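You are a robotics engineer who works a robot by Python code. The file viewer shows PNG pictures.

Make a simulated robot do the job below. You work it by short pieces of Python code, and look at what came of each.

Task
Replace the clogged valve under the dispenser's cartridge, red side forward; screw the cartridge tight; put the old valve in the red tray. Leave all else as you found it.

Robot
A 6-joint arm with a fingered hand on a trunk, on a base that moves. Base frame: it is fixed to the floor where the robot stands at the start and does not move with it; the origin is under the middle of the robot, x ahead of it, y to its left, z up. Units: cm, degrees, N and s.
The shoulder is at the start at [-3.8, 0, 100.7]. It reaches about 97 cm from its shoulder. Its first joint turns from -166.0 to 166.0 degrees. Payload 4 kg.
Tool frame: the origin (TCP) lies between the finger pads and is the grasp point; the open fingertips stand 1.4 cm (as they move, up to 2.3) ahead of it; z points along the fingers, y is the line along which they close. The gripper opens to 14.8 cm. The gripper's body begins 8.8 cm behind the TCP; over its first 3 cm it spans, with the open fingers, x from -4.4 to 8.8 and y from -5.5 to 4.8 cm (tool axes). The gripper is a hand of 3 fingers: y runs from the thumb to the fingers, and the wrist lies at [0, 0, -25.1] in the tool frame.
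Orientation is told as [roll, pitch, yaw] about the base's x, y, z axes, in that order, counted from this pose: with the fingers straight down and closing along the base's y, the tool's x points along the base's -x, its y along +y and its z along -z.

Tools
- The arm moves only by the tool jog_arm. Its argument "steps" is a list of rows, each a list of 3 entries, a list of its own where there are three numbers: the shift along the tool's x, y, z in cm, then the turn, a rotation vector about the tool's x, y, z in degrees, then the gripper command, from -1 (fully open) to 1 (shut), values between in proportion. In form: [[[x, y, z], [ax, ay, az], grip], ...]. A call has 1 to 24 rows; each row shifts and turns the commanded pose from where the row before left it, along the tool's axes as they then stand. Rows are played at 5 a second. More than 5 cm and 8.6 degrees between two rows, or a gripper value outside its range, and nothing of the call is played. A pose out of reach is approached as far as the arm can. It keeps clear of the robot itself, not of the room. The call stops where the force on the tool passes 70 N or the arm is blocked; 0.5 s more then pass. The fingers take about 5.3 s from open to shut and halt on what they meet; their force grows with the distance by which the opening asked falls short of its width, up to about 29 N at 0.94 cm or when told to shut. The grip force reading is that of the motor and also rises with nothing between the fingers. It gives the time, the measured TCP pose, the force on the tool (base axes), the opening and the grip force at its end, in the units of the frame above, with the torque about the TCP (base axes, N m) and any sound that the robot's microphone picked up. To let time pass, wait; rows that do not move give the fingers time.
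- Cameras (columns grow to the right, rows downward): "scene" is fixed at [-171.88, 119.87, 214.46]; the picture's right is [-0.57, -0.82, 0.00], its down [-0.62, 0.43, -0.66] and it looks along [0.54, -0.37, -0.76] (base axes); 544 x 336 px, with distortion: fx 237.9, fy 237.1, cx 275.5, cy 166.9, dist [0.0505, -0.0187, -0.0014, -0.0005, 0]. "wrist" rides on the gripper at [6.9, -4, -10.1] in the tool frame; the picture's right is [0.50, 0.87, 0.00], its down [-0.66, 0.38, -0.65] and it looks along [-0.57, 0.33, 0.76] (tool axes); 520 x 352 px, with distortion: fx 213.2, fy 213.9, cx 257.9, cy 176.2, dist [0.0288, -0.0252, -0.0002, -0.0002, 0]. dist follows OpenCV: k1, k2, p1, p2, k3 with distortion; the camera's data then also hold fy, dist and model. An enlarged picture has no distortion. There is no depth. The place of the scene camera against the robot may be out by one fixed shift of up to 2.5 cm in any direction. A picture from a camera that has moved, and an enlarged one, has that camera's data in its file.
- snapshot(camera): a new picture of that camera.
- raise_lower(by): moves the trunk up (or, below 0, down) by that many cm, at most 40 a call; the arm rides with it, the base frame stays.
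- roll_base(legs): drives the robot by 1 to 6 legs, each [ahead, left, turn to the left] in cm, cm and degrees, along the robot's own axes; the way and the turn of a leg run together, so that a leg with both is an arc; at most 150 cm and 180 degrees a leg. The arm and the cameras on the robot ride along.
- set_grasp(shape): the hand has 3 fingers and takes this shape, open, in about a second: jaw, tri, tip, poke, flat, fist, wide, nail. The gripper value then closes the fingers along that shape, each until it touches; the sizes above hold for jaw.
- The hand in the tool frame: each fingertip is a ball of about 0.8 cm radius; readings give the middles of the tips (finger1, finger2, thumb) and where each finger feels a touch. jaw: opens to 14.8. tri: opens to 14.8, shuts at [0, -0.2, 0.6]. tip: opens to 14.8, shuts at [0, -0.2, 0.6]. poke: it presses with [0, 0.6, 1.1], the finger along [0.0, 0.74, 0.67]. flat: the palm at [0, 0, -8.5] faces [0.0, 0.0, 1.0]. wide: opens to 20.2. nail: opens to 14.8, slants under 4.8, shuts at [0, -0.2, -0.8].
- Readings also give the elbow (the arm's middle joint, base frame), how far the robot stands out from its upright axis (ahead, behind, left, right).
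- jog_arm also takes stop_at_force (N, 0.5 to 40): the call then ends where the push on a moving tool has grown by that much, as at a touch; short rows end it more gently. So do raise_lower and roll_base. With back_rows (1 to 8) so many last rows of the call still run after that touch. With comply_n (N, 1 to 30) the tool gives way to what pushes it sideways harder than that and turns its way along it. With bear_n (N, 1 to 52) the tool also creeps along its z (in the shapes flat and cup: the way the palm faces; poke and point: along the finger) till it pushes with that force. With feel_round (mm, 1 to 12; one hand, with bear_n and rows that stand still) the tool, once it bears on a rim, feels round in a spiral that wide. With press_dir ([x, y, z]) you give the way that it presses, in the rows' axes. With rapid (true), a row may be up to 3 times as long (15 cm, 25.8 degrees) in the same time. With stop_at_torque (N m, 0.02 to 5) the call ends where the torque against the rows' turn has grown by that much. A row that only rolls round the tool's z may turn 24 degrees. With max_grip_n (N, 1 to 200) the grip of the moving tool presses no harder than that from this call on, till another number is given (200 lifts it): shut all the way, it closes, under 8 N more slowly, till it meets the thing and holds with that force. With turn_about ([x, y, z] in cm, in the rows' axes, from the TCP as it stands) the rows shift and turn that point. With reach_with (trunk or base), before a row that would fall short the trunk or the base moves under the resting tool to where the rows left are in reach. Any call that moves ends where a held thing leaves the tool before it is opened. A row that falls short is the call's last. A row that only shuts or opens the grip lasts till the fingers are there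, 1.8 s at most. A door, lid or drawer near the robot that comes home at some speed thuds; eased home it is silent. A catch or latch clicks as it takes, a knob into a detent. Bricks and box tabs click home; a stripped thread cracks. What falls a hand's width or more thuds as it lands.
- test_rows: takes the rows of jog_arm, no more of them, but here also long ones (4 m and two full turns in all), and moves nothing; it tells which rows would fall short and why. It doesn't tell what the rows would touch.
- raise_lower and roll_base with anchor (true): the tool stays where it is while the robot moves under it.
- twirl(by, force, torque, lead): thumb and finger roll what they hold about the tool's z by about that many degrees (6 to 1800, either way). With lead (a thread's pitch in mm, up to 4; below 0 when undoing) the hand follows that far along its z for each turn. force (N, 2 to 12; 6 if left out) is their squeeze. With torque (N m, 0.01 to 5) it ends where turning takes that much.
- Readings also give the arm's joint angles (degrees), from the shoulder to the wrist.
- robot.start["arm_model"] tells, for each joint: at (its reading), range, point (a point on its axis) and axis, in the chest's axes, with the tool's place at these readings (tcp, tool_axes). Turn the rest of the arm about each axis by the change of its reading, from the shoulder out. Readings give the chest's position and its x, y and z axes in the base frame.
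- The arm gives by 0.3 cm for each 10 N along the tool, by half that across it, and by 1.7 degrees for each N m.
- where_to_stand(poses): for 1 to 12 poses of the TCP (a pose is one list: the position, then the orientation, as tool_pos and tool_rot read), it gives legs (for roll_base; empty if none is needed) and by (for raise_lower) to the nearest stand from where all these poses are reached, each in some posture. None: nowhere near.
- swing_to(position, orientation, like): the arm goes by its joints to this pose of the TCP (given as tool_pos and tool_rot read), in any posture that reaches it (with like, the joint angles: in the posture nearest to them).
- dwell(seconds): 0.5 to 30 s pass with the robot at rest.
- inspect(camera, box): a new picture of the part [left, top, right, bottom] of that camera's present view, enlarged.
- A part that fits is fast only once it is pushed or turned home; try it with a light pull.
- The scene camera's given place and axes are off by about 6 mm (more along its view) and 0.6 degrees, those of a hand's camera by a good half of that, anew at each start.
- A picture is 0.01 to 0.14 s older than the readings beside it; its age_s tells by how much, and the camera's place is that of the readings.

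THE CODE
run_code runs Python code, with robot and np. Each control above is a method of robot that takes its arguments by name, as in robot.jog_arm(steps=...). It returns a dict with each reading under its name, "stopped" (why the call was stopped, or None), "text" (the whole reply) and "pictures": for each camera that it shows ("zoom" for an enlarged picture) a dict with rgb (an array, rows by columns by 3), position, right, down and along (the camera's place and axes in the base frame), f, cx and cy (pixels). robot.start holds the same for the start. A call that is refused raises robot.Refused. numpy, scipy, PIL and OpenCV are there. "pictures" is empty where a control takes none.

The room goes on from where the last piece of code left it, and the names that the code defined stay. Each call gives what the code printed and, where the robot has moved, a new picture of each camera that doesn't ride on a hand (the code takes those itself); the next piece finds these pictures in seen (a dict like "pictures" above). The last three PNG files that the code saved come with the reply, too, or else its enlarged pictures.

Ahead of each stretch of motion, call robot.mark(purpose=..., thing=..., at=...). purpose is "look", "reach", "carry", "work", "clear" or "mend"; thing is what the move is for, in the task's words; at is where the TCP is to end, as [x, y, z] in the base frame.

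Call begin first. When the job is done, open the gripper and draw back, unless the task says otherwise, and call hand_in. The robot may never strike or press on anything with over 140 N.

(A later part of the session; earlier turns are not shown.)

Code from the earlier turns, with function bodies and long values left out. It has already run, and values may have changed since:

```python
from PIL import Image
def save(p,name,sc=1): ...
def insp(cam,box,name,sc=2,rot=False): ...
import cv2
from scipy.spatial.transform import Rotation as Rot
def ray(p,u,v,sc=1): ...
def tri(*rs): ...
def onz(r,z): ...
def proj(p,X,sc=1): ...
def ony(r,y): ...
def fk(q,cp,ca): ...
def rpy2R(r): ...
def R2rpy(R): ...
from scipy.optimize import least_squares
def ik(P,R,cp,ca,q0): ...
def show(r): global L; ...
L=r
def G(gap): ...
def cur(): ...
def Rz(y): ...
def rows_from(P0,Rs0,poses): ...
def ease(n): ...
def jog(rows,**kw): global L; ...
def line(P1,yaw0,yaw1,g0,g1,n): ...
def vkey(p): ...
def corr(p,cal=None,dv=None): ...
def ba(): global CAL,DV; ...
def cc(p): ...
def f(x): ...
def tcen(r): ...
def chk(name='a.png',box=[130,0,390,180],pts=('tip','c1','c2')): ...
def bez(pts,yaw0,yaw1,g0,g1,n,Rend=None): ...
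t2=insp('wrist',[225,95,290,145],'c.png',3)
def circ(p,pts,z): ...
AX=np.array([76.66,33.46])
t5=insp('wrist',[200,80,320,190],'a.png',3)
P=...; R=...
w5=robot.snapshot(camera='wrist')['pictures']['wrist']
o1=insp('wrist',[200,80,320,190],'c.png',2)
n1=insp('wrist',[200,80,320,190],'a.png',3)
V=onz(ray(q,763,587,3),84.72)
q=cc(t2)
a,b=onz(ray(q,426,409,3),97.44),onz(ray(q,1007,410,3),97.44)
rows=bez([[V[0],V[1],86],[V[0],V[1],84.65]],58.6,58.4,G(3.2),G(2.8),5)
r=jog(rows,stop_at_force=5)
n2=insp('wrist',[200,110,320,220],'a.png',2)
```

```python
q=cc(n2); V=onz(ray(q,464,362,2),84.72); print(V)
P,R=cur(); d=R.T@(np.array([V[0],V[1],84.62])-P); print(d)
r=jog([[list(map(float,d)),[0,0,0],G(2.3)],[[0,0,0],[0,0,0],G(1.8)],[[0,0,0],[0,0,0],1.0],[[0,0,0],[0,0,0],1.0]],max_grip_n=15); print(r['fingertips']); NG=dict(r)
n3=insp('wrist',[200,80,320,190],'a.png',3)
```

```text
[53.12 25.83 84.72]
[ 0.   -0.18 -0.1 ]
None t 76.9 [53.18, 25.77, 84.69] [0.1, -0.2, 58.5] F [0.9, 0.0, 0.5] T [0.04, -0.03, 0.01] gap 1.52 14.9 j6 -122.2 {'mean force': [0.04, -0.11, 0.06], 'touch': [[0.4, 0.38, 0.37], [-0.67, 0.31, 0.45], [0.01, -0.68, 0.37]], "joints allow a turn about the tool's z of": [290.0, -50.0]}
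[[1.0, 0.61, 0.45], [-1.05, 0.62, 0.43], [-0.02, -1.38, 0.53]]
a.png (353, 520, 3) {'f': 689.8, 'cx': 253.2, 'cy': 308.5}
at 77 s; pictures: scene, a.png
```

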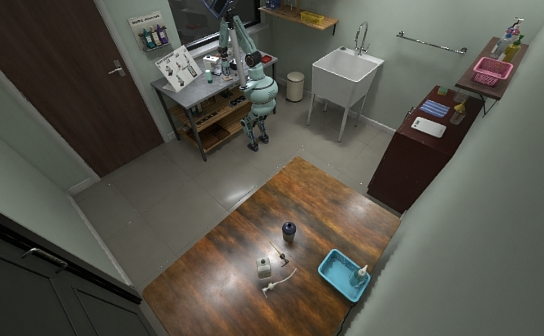

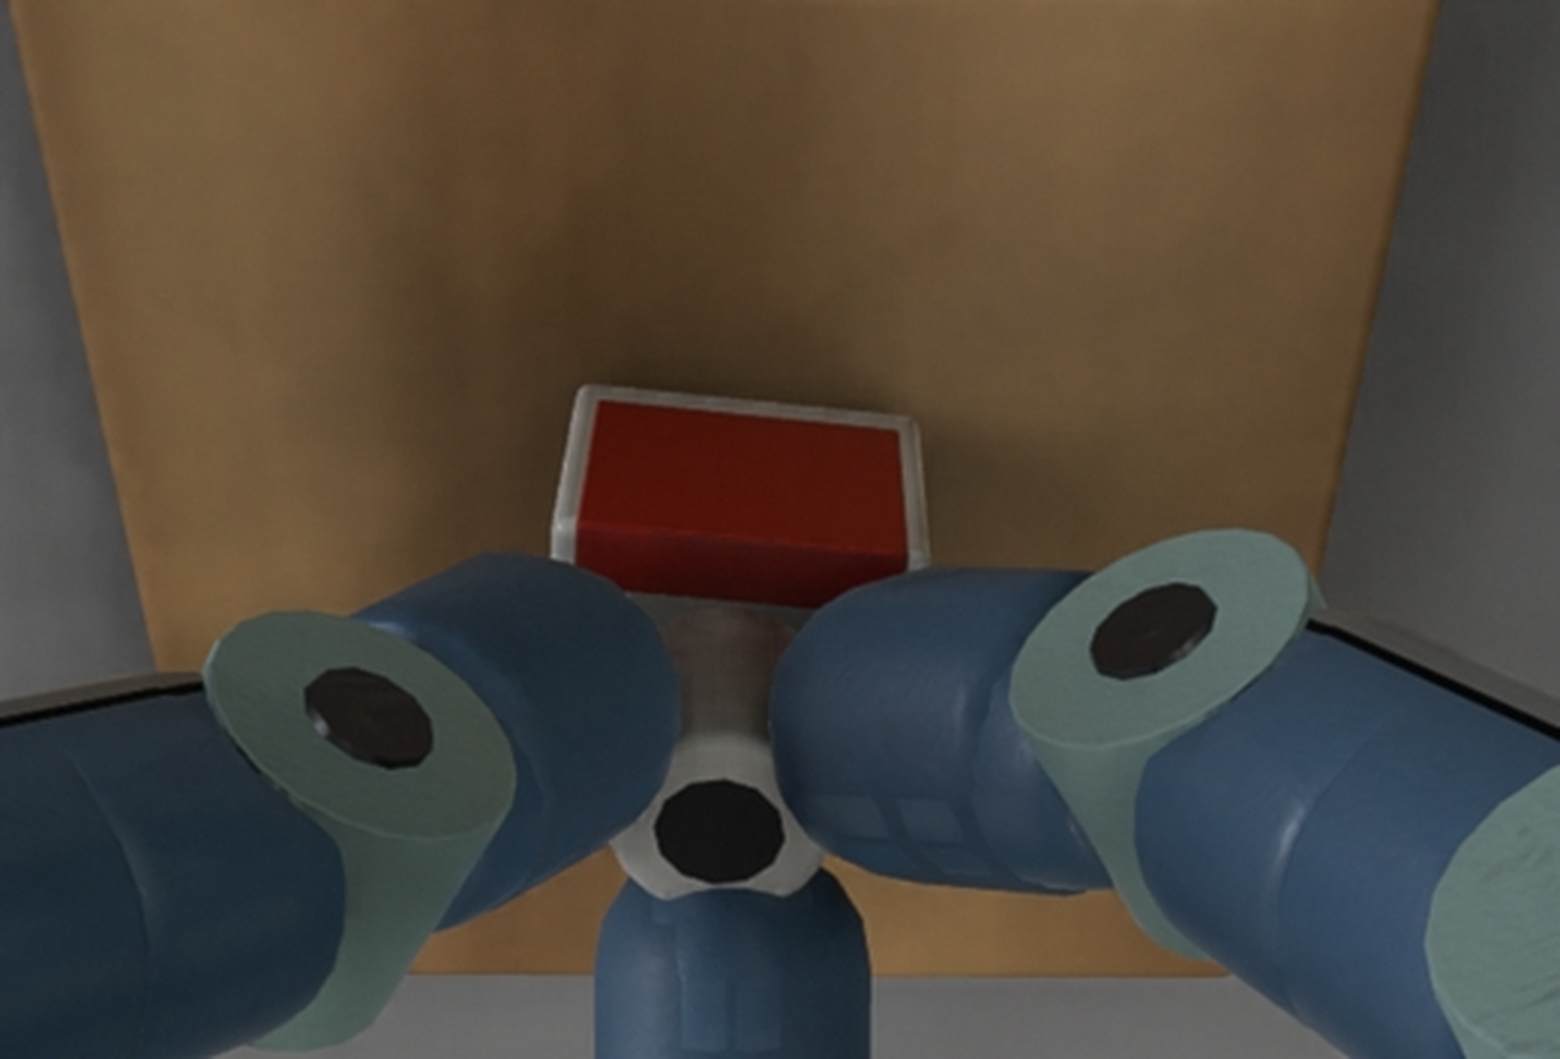

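```python
q=cc(n3); a,b=onz(ray(q,599,401,3),81.38),onz(ray(q,899,431,3),81.38); ang=np.degrees(np.arctan2(*(a-b)[1::-1])); print(np.linalg.norm(a-b),ang)
yawI=58.5+(-146.05-(ang-90)); print(yawI)
robot.mark(purpose='carry',thing="new valve",at=[76.66,33.46,98.9])
rows=bez([[53.18,25.77,103],[52,25.5,108],[72,32,108],[AX[0],AX[1],102.0]],58.5,yawI,1,1,18)
P,R=cur()
for rw in rows:
    P=P+R@rw[0]; R=R@Rot.from_rotvec(rw[1],degrees=True).as_matrix(); print(P,end=' ')
r=jog(rows)
n4=insp('wrist',[200,80,320,190],'a.png',3)
n5=insp('wrist',[220,98,292,172],'b.png',3)
s3=insp('scene',[198,44,218,64],'c.png',2)
```

```text
2.146062985350893 -7.656861078362517
10.106861078362499
[53.18 25.77 85.72] [53.17 25.77 87.78] [53.18 25.77 90.36] [53.24 25.8  92.94] [53.41 25.86 95.51] [53.8  26.   98.06] [ 54.57  26.26 100.5 ] [ 55.88  26.7  102.67] [ 57.75  27.33 104.3 ] [ 59.99  28.06 105.33] [ 62.39  28.85 105.87] [ 64.83  29.65 106.03] [ 67.28  30.44 105.91] [ 69.7   31.23 105.52] [ 72.07  31.99 104.86] [ 74.34  32.72 103.87] [ 75.97  33.24 102.73] [ 76.66  33.46 102.  ] None t 81.0 [76.75, 33.13, 101.95] [0.0, 0.5, 10.0] F [0.4, -0.5, 0.0] T [0.02, -0.03, 0.0] gap 1.47 15.4 j6 -78.7 {'touch': [[0.5, 0.37, 0.31], [-0.64, 0.29, 0.3], [-0.04, -0.84, 0.5]], "joints allow a turn about the tool's z of": [250.0, -90.0]}
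a.png (353, 520, 3) {'f': 689.8, 'cx': 253.2, 'cy': 308.5}
b.png (353, 520, 3) {'f': 1024.6, 'cx': 268.8, 'cy': 373.1}
c.png (333, 544, 3) {'f': 3763.3, 'cx': 1323.4, 'cy': 1930.1}
at 81 s; pictures: scene, a.png, b.png, c.png
```

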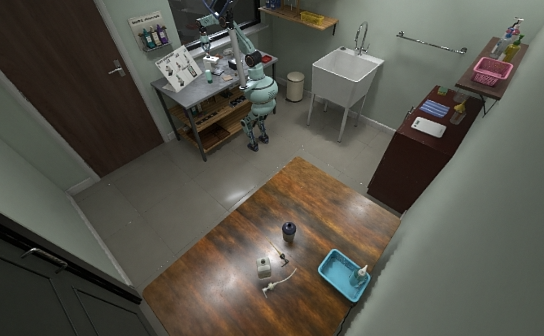

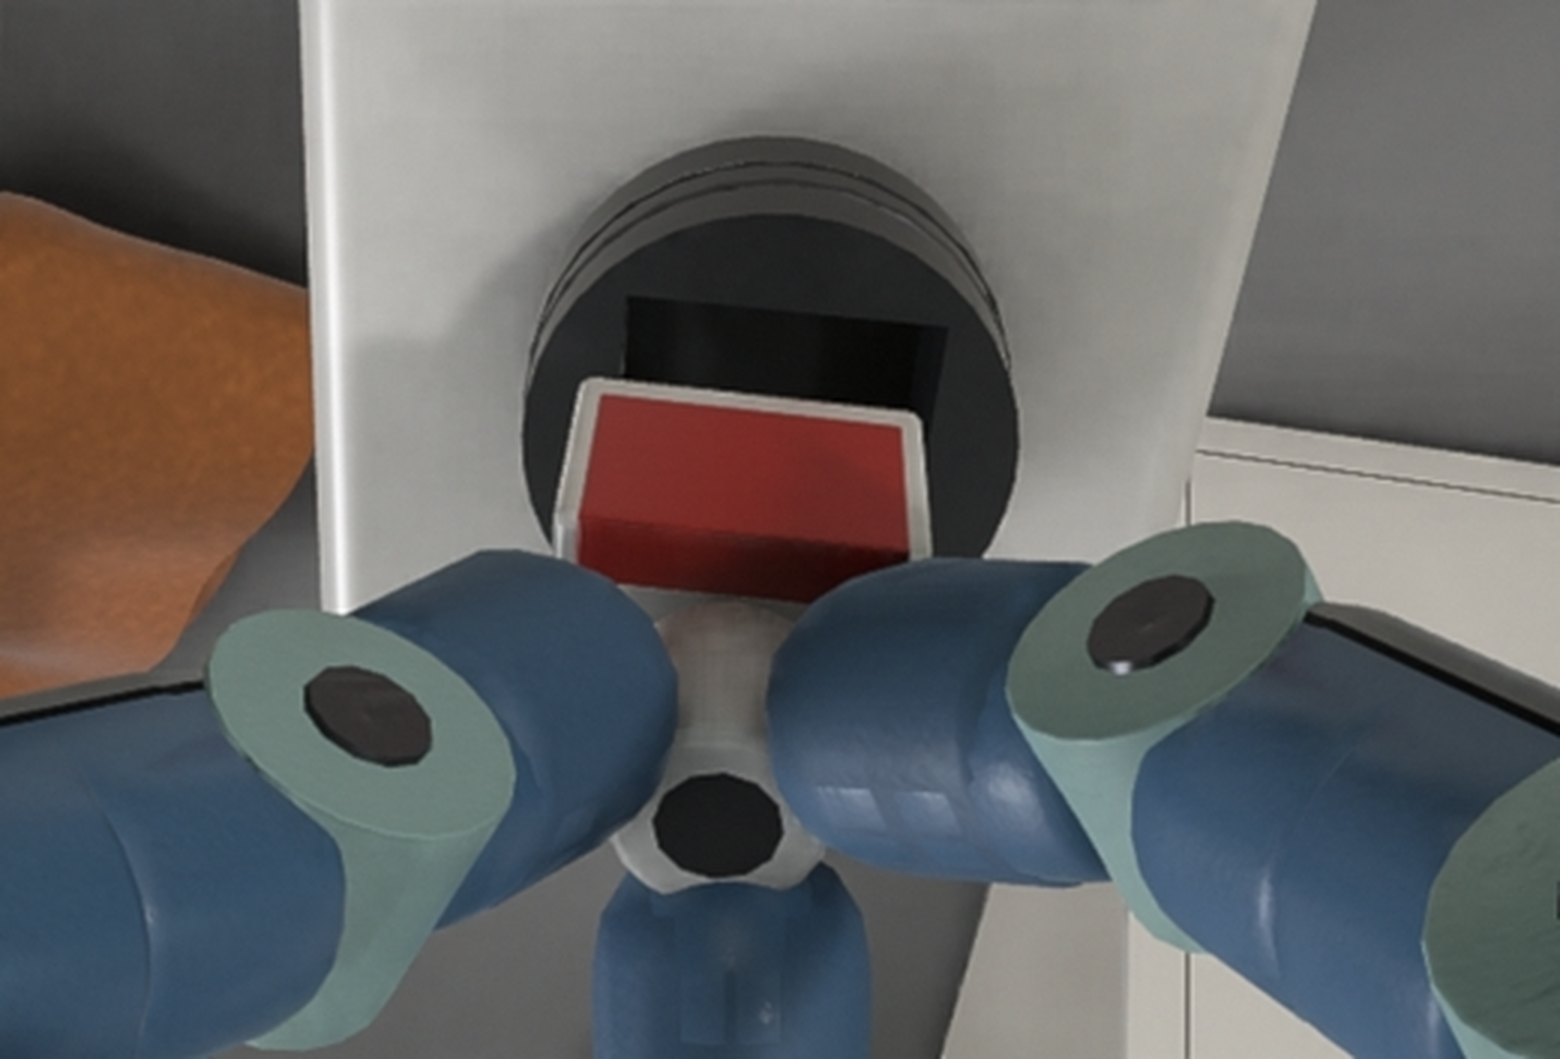

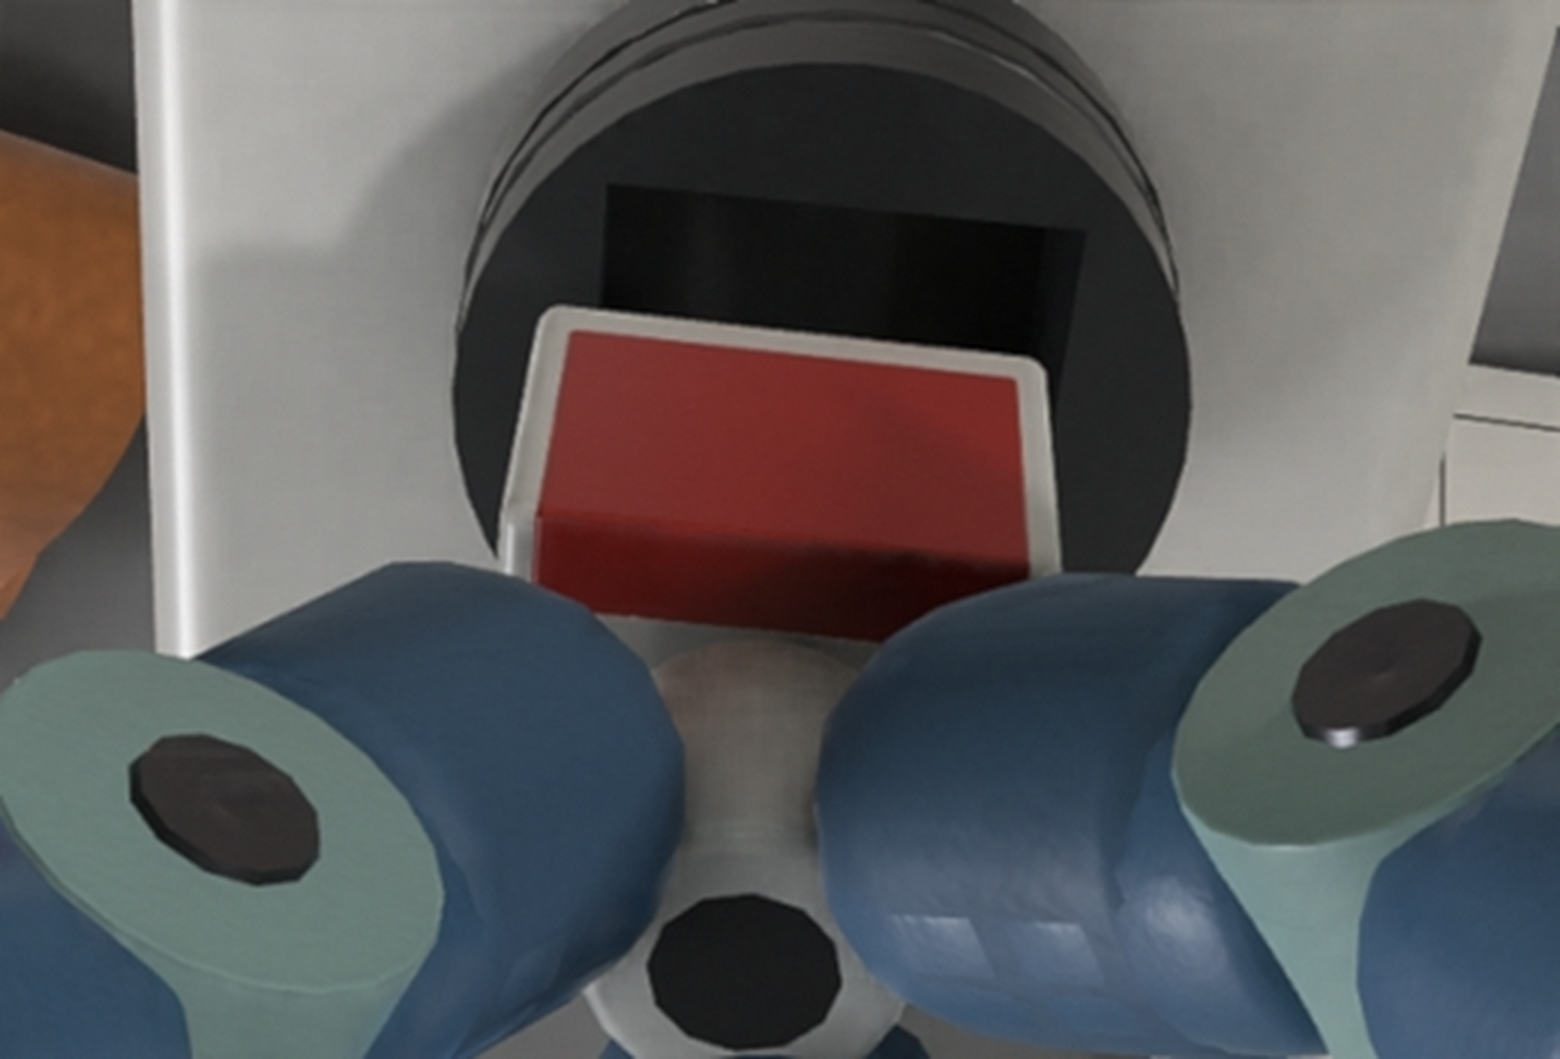

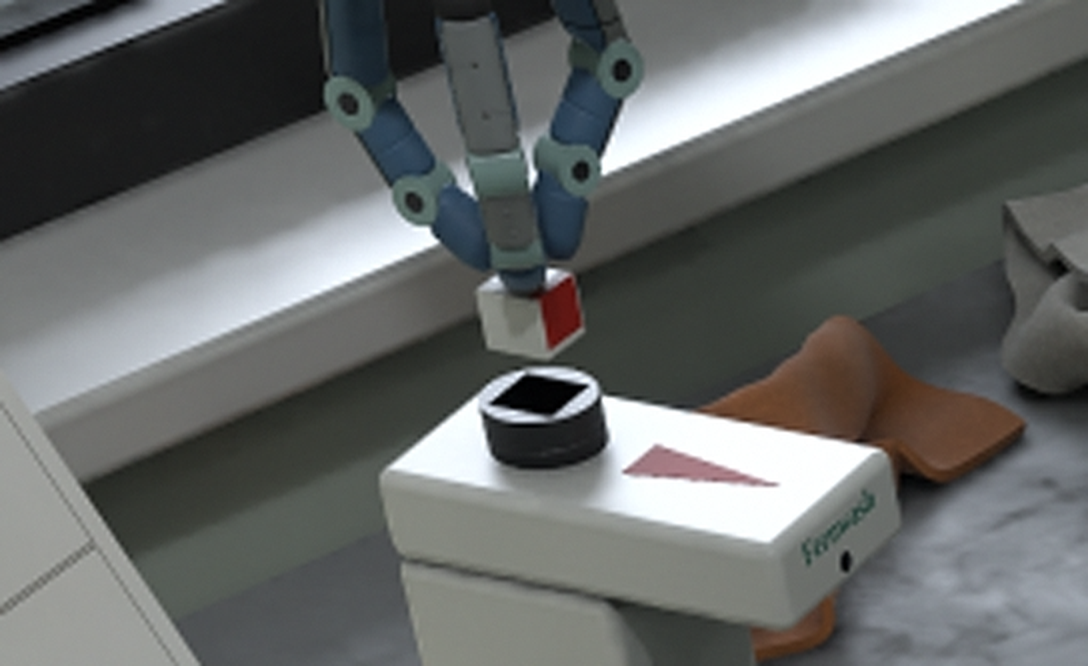

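```python
# valve frame: x = red side, origin bottom centre
def vp(x,pt): return x[:3]+Rot.from_euler('xyz',x[3:6],degrees=True).apply(pt)
def feats(m): return dict(bl=[m[0],m[2],m[1]],br=[m[0],-m[2],m[1]],il=[m[3],m[2],2.05],ir=[m[3],-m[2],2.05],h=[0,0,3.54],hl=[0,m[4],3.54],hr=[0,-m[4],3.54],tl=[m[0],m[2],2.04],tr=[m[0],-m[2],2.04])
cal_obs=[(cc(n2),2,dict(bl=(369,80),br=(570,82),il=(356,206),ir=(576,207),h=(464,362),hl=(420,362),hr=(508,363),tl=(356,165),tr=(577,166))),
 (cc(n1),3,dict(bl=(629,239),br=(897,241),il=(621,392),ir=(907,394),h=(763,587),hl=(706,587),hr=(820,588),tl=(619,333),tr=(909,335)))]
def f(y):
    res=[]
    for k,(p_,sc,o) in enumerate(cal_obs):
        F=feats(y[:5]); x=np.r_[y[5+3*k:7+3*k],81.18,0,0,y[7+3*k]]
        for n,uv in o.items(): res+=list(proj(p_,vp(x,F[n]),sc)-uv)
    return res
s=least_squares(f,[1.22,.2,1.05,.75,.4,53.1,25.8,-92,53.1,25.8,-92]); print(s.x,np.abs(s.fun).max()); MV=s.x[:5]; F=feats(MV)
def fitv(p_,o,line_pts=(),z0=None):
    q=cc(p_); P,R=cur(); z0=P[2]-3.51 if z0 is None else z0
    def f(x):
        res=[(x[2]-z0)/0.04,x[3]/2,x[4]/2]
        for n,uv in o.items(): res+=list((proj(q,vp(x,F[n]),3)-uv)/(3 if n[0]=='t' else 1.5))
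        a,b=proj(q,vp(x,F['il']),3),proj(q,vp(x,F['ir']),3); nn=np.array([a[1]-b[1],b[0]-a[0]]); nn/=np.linalg.norm(nn)
        for uv in line_pts: res.append((np.array(uv)-a)@nn/1.5)
        return res
    s=least_squares(f,[P[0],P[1],z0,0,0,-146]); print('valve',s.x,'res',np.abs(s.fun).max()); return s.x
def pocket(p_,l,r_):
    q=cc(p_); a,b=onz(ray(q,*l,3),97.02),onz(ray(q,*r_,3),97.02); w=np.linalg.norm(a-b); e=(a-b)/w; fw=np.array([e[1],-e[0],0]); c=(a+b)/2-fw*w/2
    print('pocket',c,w,np.degrees(np.arctan2(fw[1],fw[0]))); return c,np.degrees(np.arctan2(fw[1],fw[0]))
xv=fitv(n5,dict(bl=(570,330),br=(1017,379),h=(744,971),tl=(538,512),tr=(1029,561)),[(600,614),(880,640)])
pc,pa=pocket(n5,(608,184),(1087,231))
print(circ(cc(n5),[(825,63),(453,385),(1191,400),(497,548),(1140,570),(560,160),(1090,170)],97.02))
pocket(t5,(568,279),(903,278)); pocket(t2,(371,230),(1062,231));
```

```text
[  1.2    0.34   1.05   0.74   0.4   53.12  25.83 -91.97  53.12  25.81
 -91.78] 2.150741567472437
valve [  76.67   33.09   98.48   -1.7    -0.35 -145.83] res 1.4139981851160153
pocket [76.6  33.38 97.02] 2.495248508836982 -145.97358435428325
[76.59 33.37  2.  ]
pocket [76.62 33.51 97.02] 2.49239586838064 -145.92555932118904
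pocket [76.65 33.48 97.02] 2.499503366401928 -145.91173490536684
at 81 s; pictures: none, as the robot has not moved
```

```python
def corr_move(xv,pc,pa,zb,n=3,kt=0.8):
    P,R=cur(); Rv=Rot.from_euler('xyz',xv[3:6],degrees=True); Rt=Rot.from_euler('xyz',[xv[3]*(1-kt),xv[4]*(1-kt),pa],degrees=True); dR=Rt*Rv.inv()
    P1=np.array([pc[0],pc[1],zb])+dR.apply(P-xv[:3]); rv=dR.as_rotvec(); print('to',P1,R2rpy(dR.as_matrix()@R))
    return rows_from(P,R,[(P+(P1-P)*k/n,Rot.from_rotvec(rv*k/n).as_matrix()@R,1.0) for k in range(1,n+1)])
r=jog(corr_move(xv,pc,pa,97.35),stop_at_force=3)
n6=insp('wrist',[220,98,292,172],'b.png',3)
s3=insp('scene',[198,44,218,64],'c.png',2)
```

```text
to [ 76.62  33.48 100.82] [-1.12 -0.31  9.86]
None t 82.0 [76.47, 33.63, 100.88] [-1.0, -0.7, 9.6] F [-0.4, 0.3, 1.0] T [0.01, -0.02, 0.0] gap 1.47 15.3 j6 -76.6 {'touch': [[0.47, 0.35, 0.4], [-0.67, 0.34, 0.39], [0.01, -0.81, 0.51]], "joints allow a turn about the tool's z of": [250.0, -90.0]}
b.png (353, 520, 3) {'f': 1024.6, 'cx': 268.8, 'cy': 373.1}
c.png (333, 544, 3) {'f': 3763.3, 'cx': 1323.4, 'cy': 1930.1}
at 82 s; pictures: scene, b.png, c.png
```

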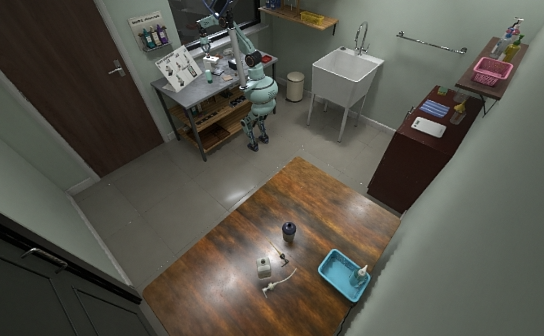

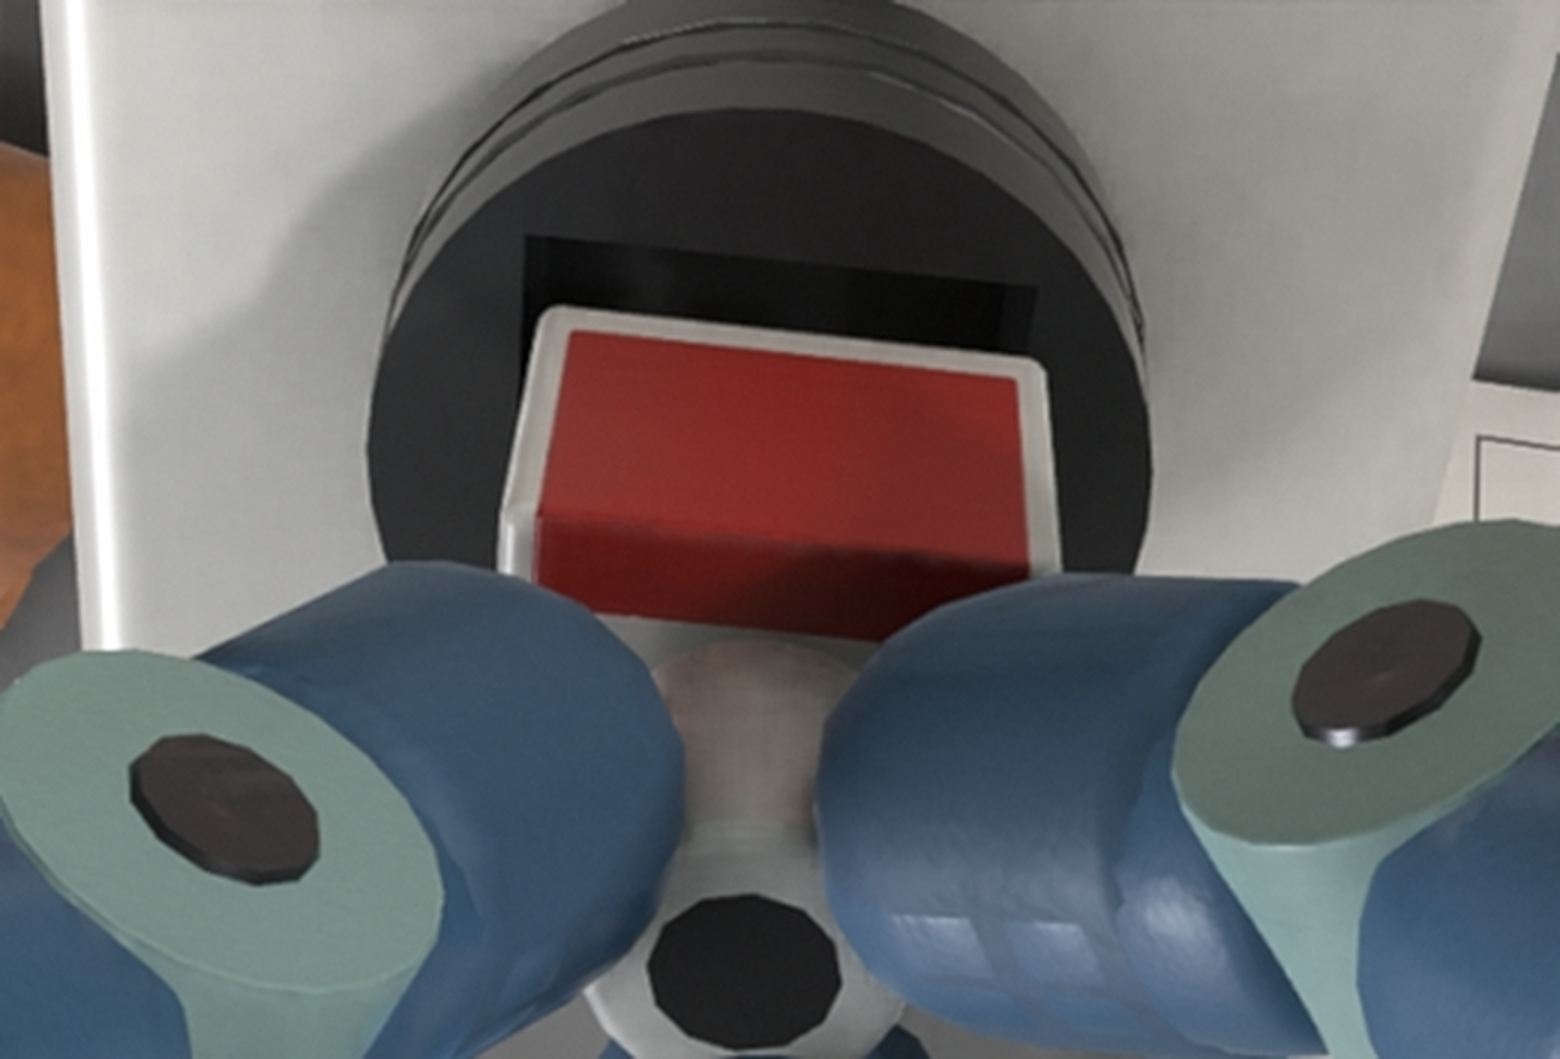

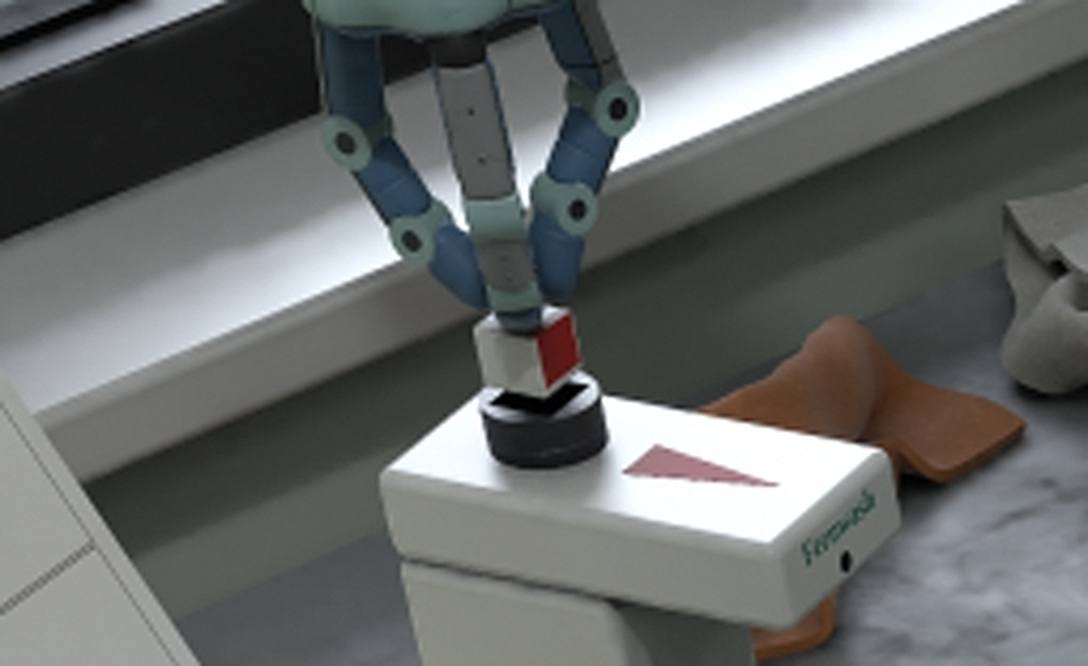

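```python
VO=dict(bl=(570,330),br=(1017,379),h=(744,971),tl=(538,512),tr=(1029,561)); VL=[(600,614),(880,640)]
xv=fitv(n6,VO,VL)
pc,pa=pocket(n6,(525,235),(1037,286))
print(circ(cc(n6),[(765,107),(367,450),(1152,470),(385,555),(1137,570)],97.02))
def avg(cam,box,n=8):
    ps=[robot.inspect(camera=cam,box=box)['pictures']['zoom'] for _ in range(n)]; p=dict(ps[0]); p['rgb']=np.mean([np.asarray(a['rgb'],float) for a in ps],0); return p
sa=avg('scene',[204,51.5,214,59],6); print(sa['f'],sa['cx'],sa['cy'])
def overlay(sa,xv,pc,pa,off,name):
    im=cv2.resize(sa['rgb'].astype('uint8'),None,fx=3,fy=3,interpolation=cv2.INTER_CUBIC)
    xp=np.r_[pc,0,0,pa]
    for sx in(-1,1):
        for sy in(-1,1):
            for x_,pt,col in [(xp,[1.25*sx,1.25*sy,0],(0,255,0)),(xv,[1.2*sx,1.2*sy,0],(0,0,255)),(xv,[1.2*sx,1.2*sy,2],(0,0,255))]:
                u,v=proj(sa,vp(x_,pt),3)+off; cv2.circle(im,(int(u),int(v)),3,col,-1)
                if col[1]: print(sx,sy,u,v)
    Image.fromarray(im).save(name)
overlay(sa,xv,pc,pa,np.zeros(2),'a.png')
```

```text
valve [  76.53   33.6    97.42   -0.21    0.08 -146.12] res 1.3630238499468235
pocket [76.53 33.5  97.02] 2.505706386355983 -145.73976099559792
[76.53 33.5   2.01]
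3763.3 1308.1 1911.6
-1 -1 767.0436191248941 679.9376740738112
-1 1 825.8032666244328 632.5219916119213
1 -1 863.2770449570828 698.5109044823262
1 1 921.5975814192616 650.8739506454829
at 82 s; pictures: a.png
```

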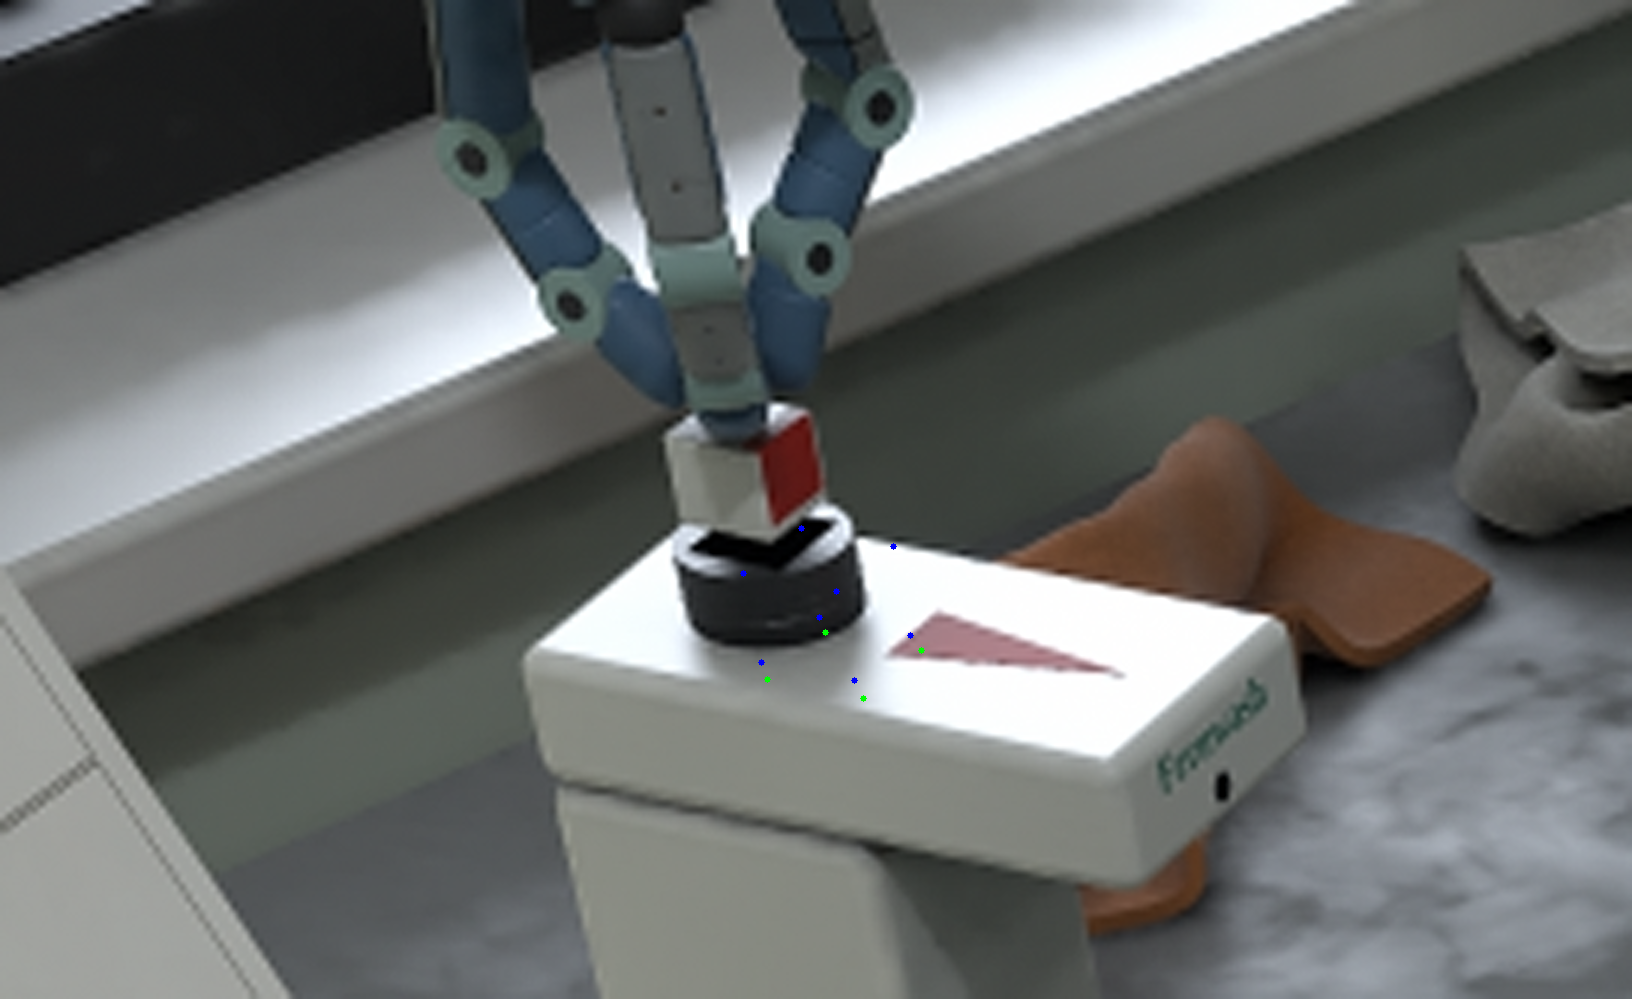

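```python
FW=np.array([np.cos(np.radians(-146)),np.sin(np.radians(-146)),0]); LT=np.array([FW[1],-FW[0],0]); print(FW,LT)
def wrows(ds,g=1.0):
    P,R=cur(); return [[list(map(float,R.T@np.array(d,float))),[0,0,0],g] for d in ds]
DZ=np.array([0,0,-1.])
r=jog(wrows([-0.085*LT+0.02*FW+0.15*DZ]+[0.12*DZ]*8),stop_at_force=2)
n7=insp('wrist',[220,98,292,172],'b.png',3)
sa=avg('scene',[204,51.5,214,59],4); save(sa,'a.png',3)
```

```text
[-0.83 -0.56  0.  ] [-0.56  0.83  0.  ]
None t 84.3 [76.68, 33.46, 99.86] [-1.0, -0.7, 9.6] F [0.1, -0.5, 0.4] T [-0.04, 0.02, 0.02] gap 1.47 15.7 j6 -76.7 {'touch': [[0.49, 0.25, 0.37], [-0.55, 0.34, 0.46], [0.04, -0.78, 0.54]], "joints allow a turn about the tool's z of": [250.0, -90.0]}
b.png (353, 520, 3) {'f': 1024.6, 'cx': 268.8, 'cy': 373.1}
at 84 s; pictures: scene, b.png, a.png
```

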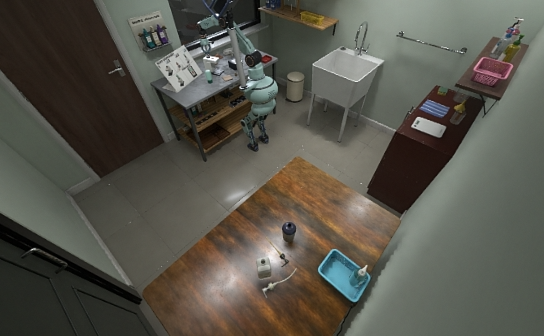

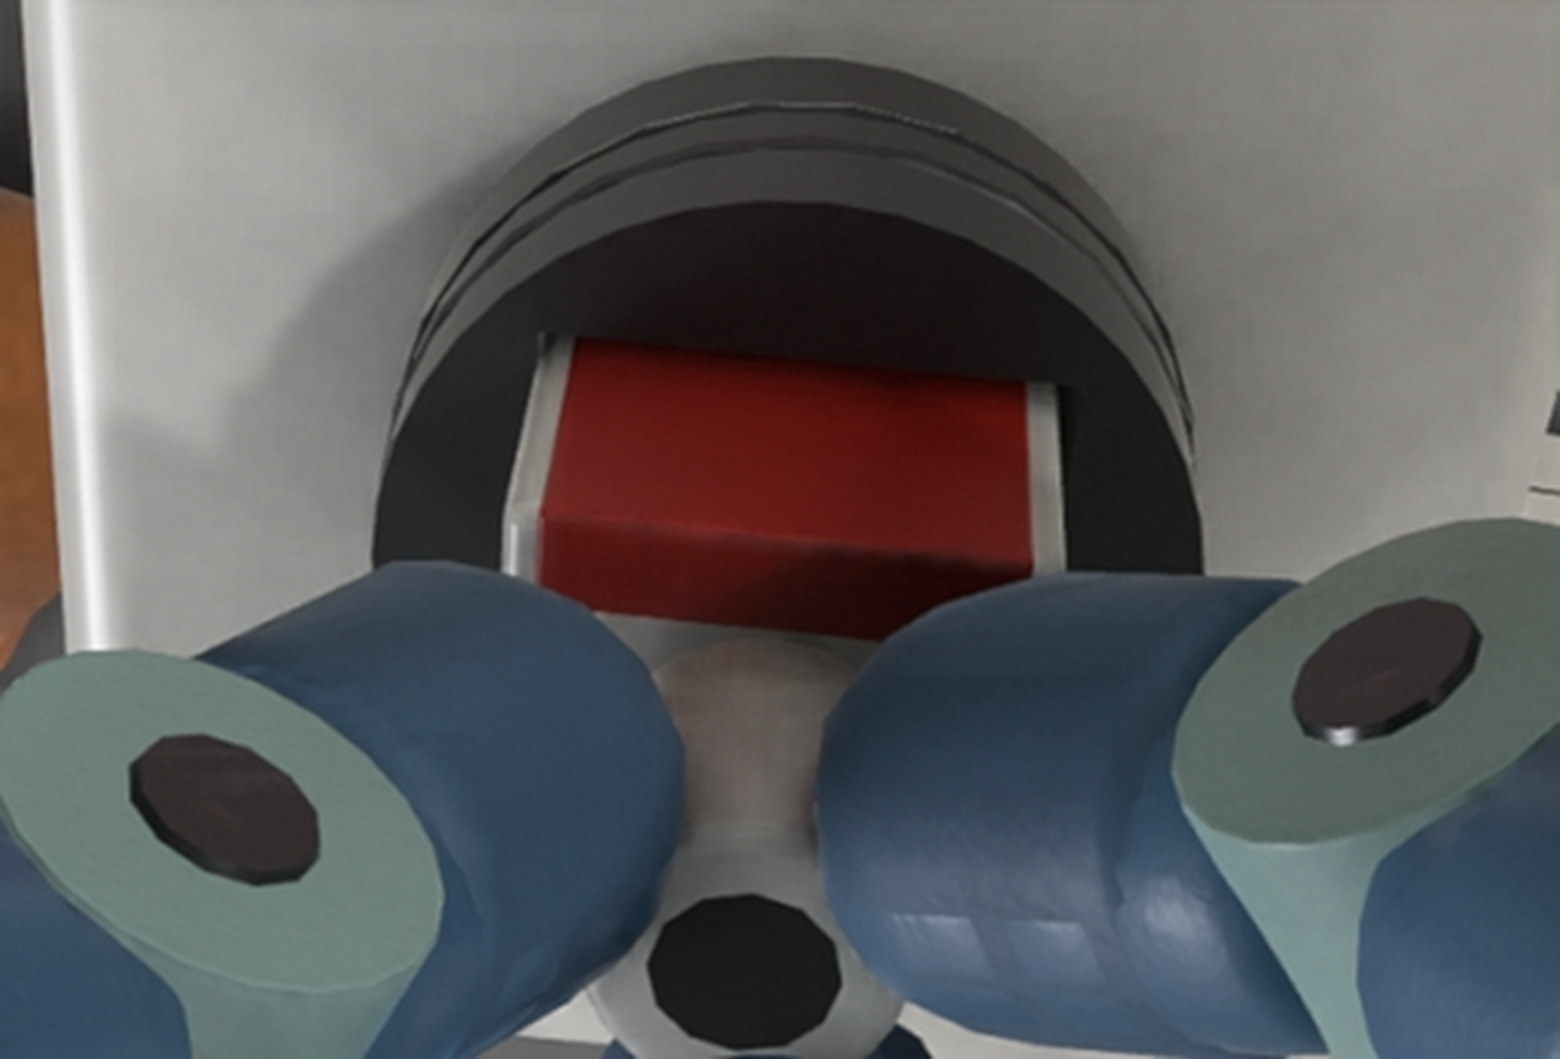

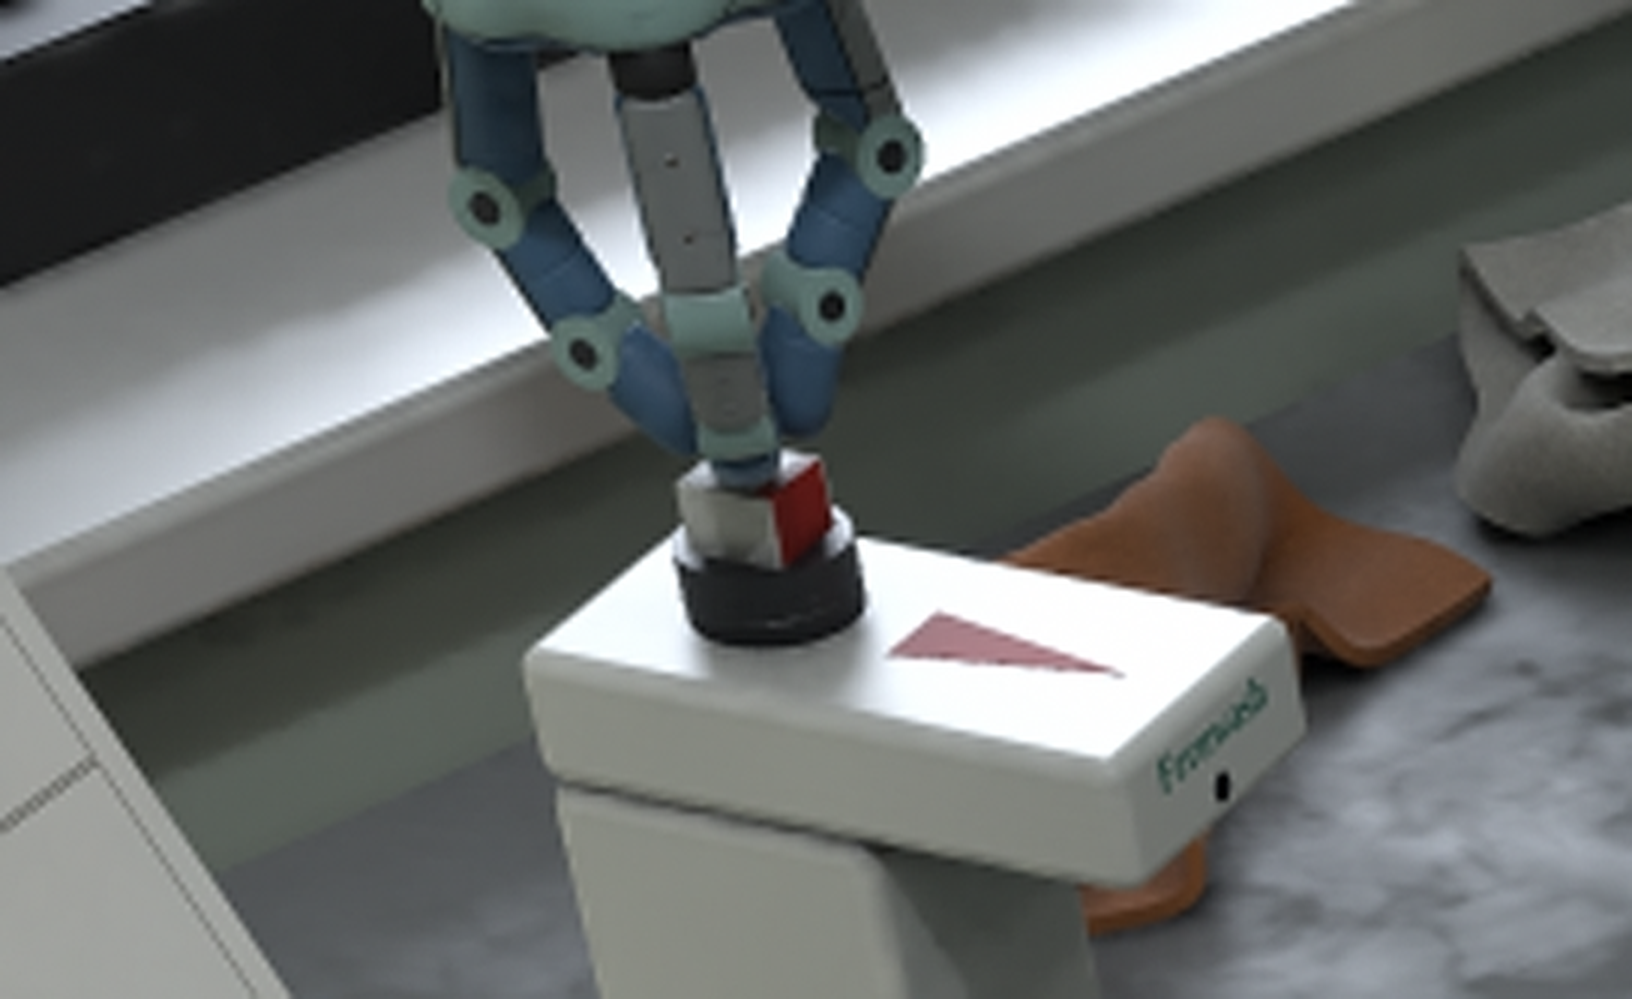

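```python
robot.mark(purpose='work',thing="new valve",at=[76.66,33.46,98.8])
r=jog(wrows([0.02*LT+0.15*DZ]+[0.15*DZ]*9),stop_at_force=5); print(r['text'])
n8=insp('wrist',[200,110,320,220],'b.png',3)
sa=avg('scene',[204,51.5,214,59],4); save(sa,'a.png',3)
```

```text
stopped in row 10: the force on the tool changed by as much as was asked; the commanded pose now lies on the row's line, as far along as the tool got t 86.9 [76.72, 33.54, 98.7] [-1.1, -0.8, 9.5] F [-1.1, -0.1, 0.4] T [0.0, -0.03, 0.01] gap 1.48 15.2 j6 -76.6 {'touch': [[0.53, 0.44, 0.41], [-0.6, 0.37, 0.38], [-0.02, -0.72, 0.35]], "joints allow a turn about the tool's z of": [250.0, -90.0], 'stopped in row 10': "the force on the tool changed by as much as was asked; the commanded pose now lies on the row's line, as far along as the tool got"}
clock: 86.9
tool_pos: [76.72, 33.54, 98.7]
tool_rot: [-1.1, -0.8, 9.5]
wrist_force: [-1.1, -0.1, 0.4]
wrist_torque: [0.0, -0.03, 0.01]
finger_gap: 1.48
finger_force: 15.2
shape: jaw
fingertips: [[1.0, 0.61, 0.45], [-0.98, 0.59, 0.34], [-0.02, -1.38, 0.53]]
touch: [[0.53, 0.44, 0.41], [-0.6, 0.37, 0.38], [-0.02, -0.72, 0.35]]
joint angles: [-8.8, 34.6, 0.0, 72.4, -2.8, 64.1, -76.6]
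elbow: [45.72, 21.6, 135.4]
joints allow a turn about the tool's z of: [250.0, -90.0]
trunk travel left (down, up): [-25.6, 6.1]
robot x, y, heading: [22.15, 12.29, 13.3]
stands out: [63.3, 29.0, 36.3, 26.0]
chest position: [16.44, 10.89, 110.95]
chest axes: [[0.9632, 0.2232, -0.15], [-0.2258, 0.9742, 0.0], [0.1461, 0.0338, 0.9887]]
stopped in row 10: the force on the tool changed by as much as was asked; the commanded pose now lies on the row's line, as far along as the tool got
b.png (353, 520, 3) {'f': 687.6, 'cx': 253.2, 'cy': 212.2}
at 87 s; pictures: scene, b.png, a.png
```

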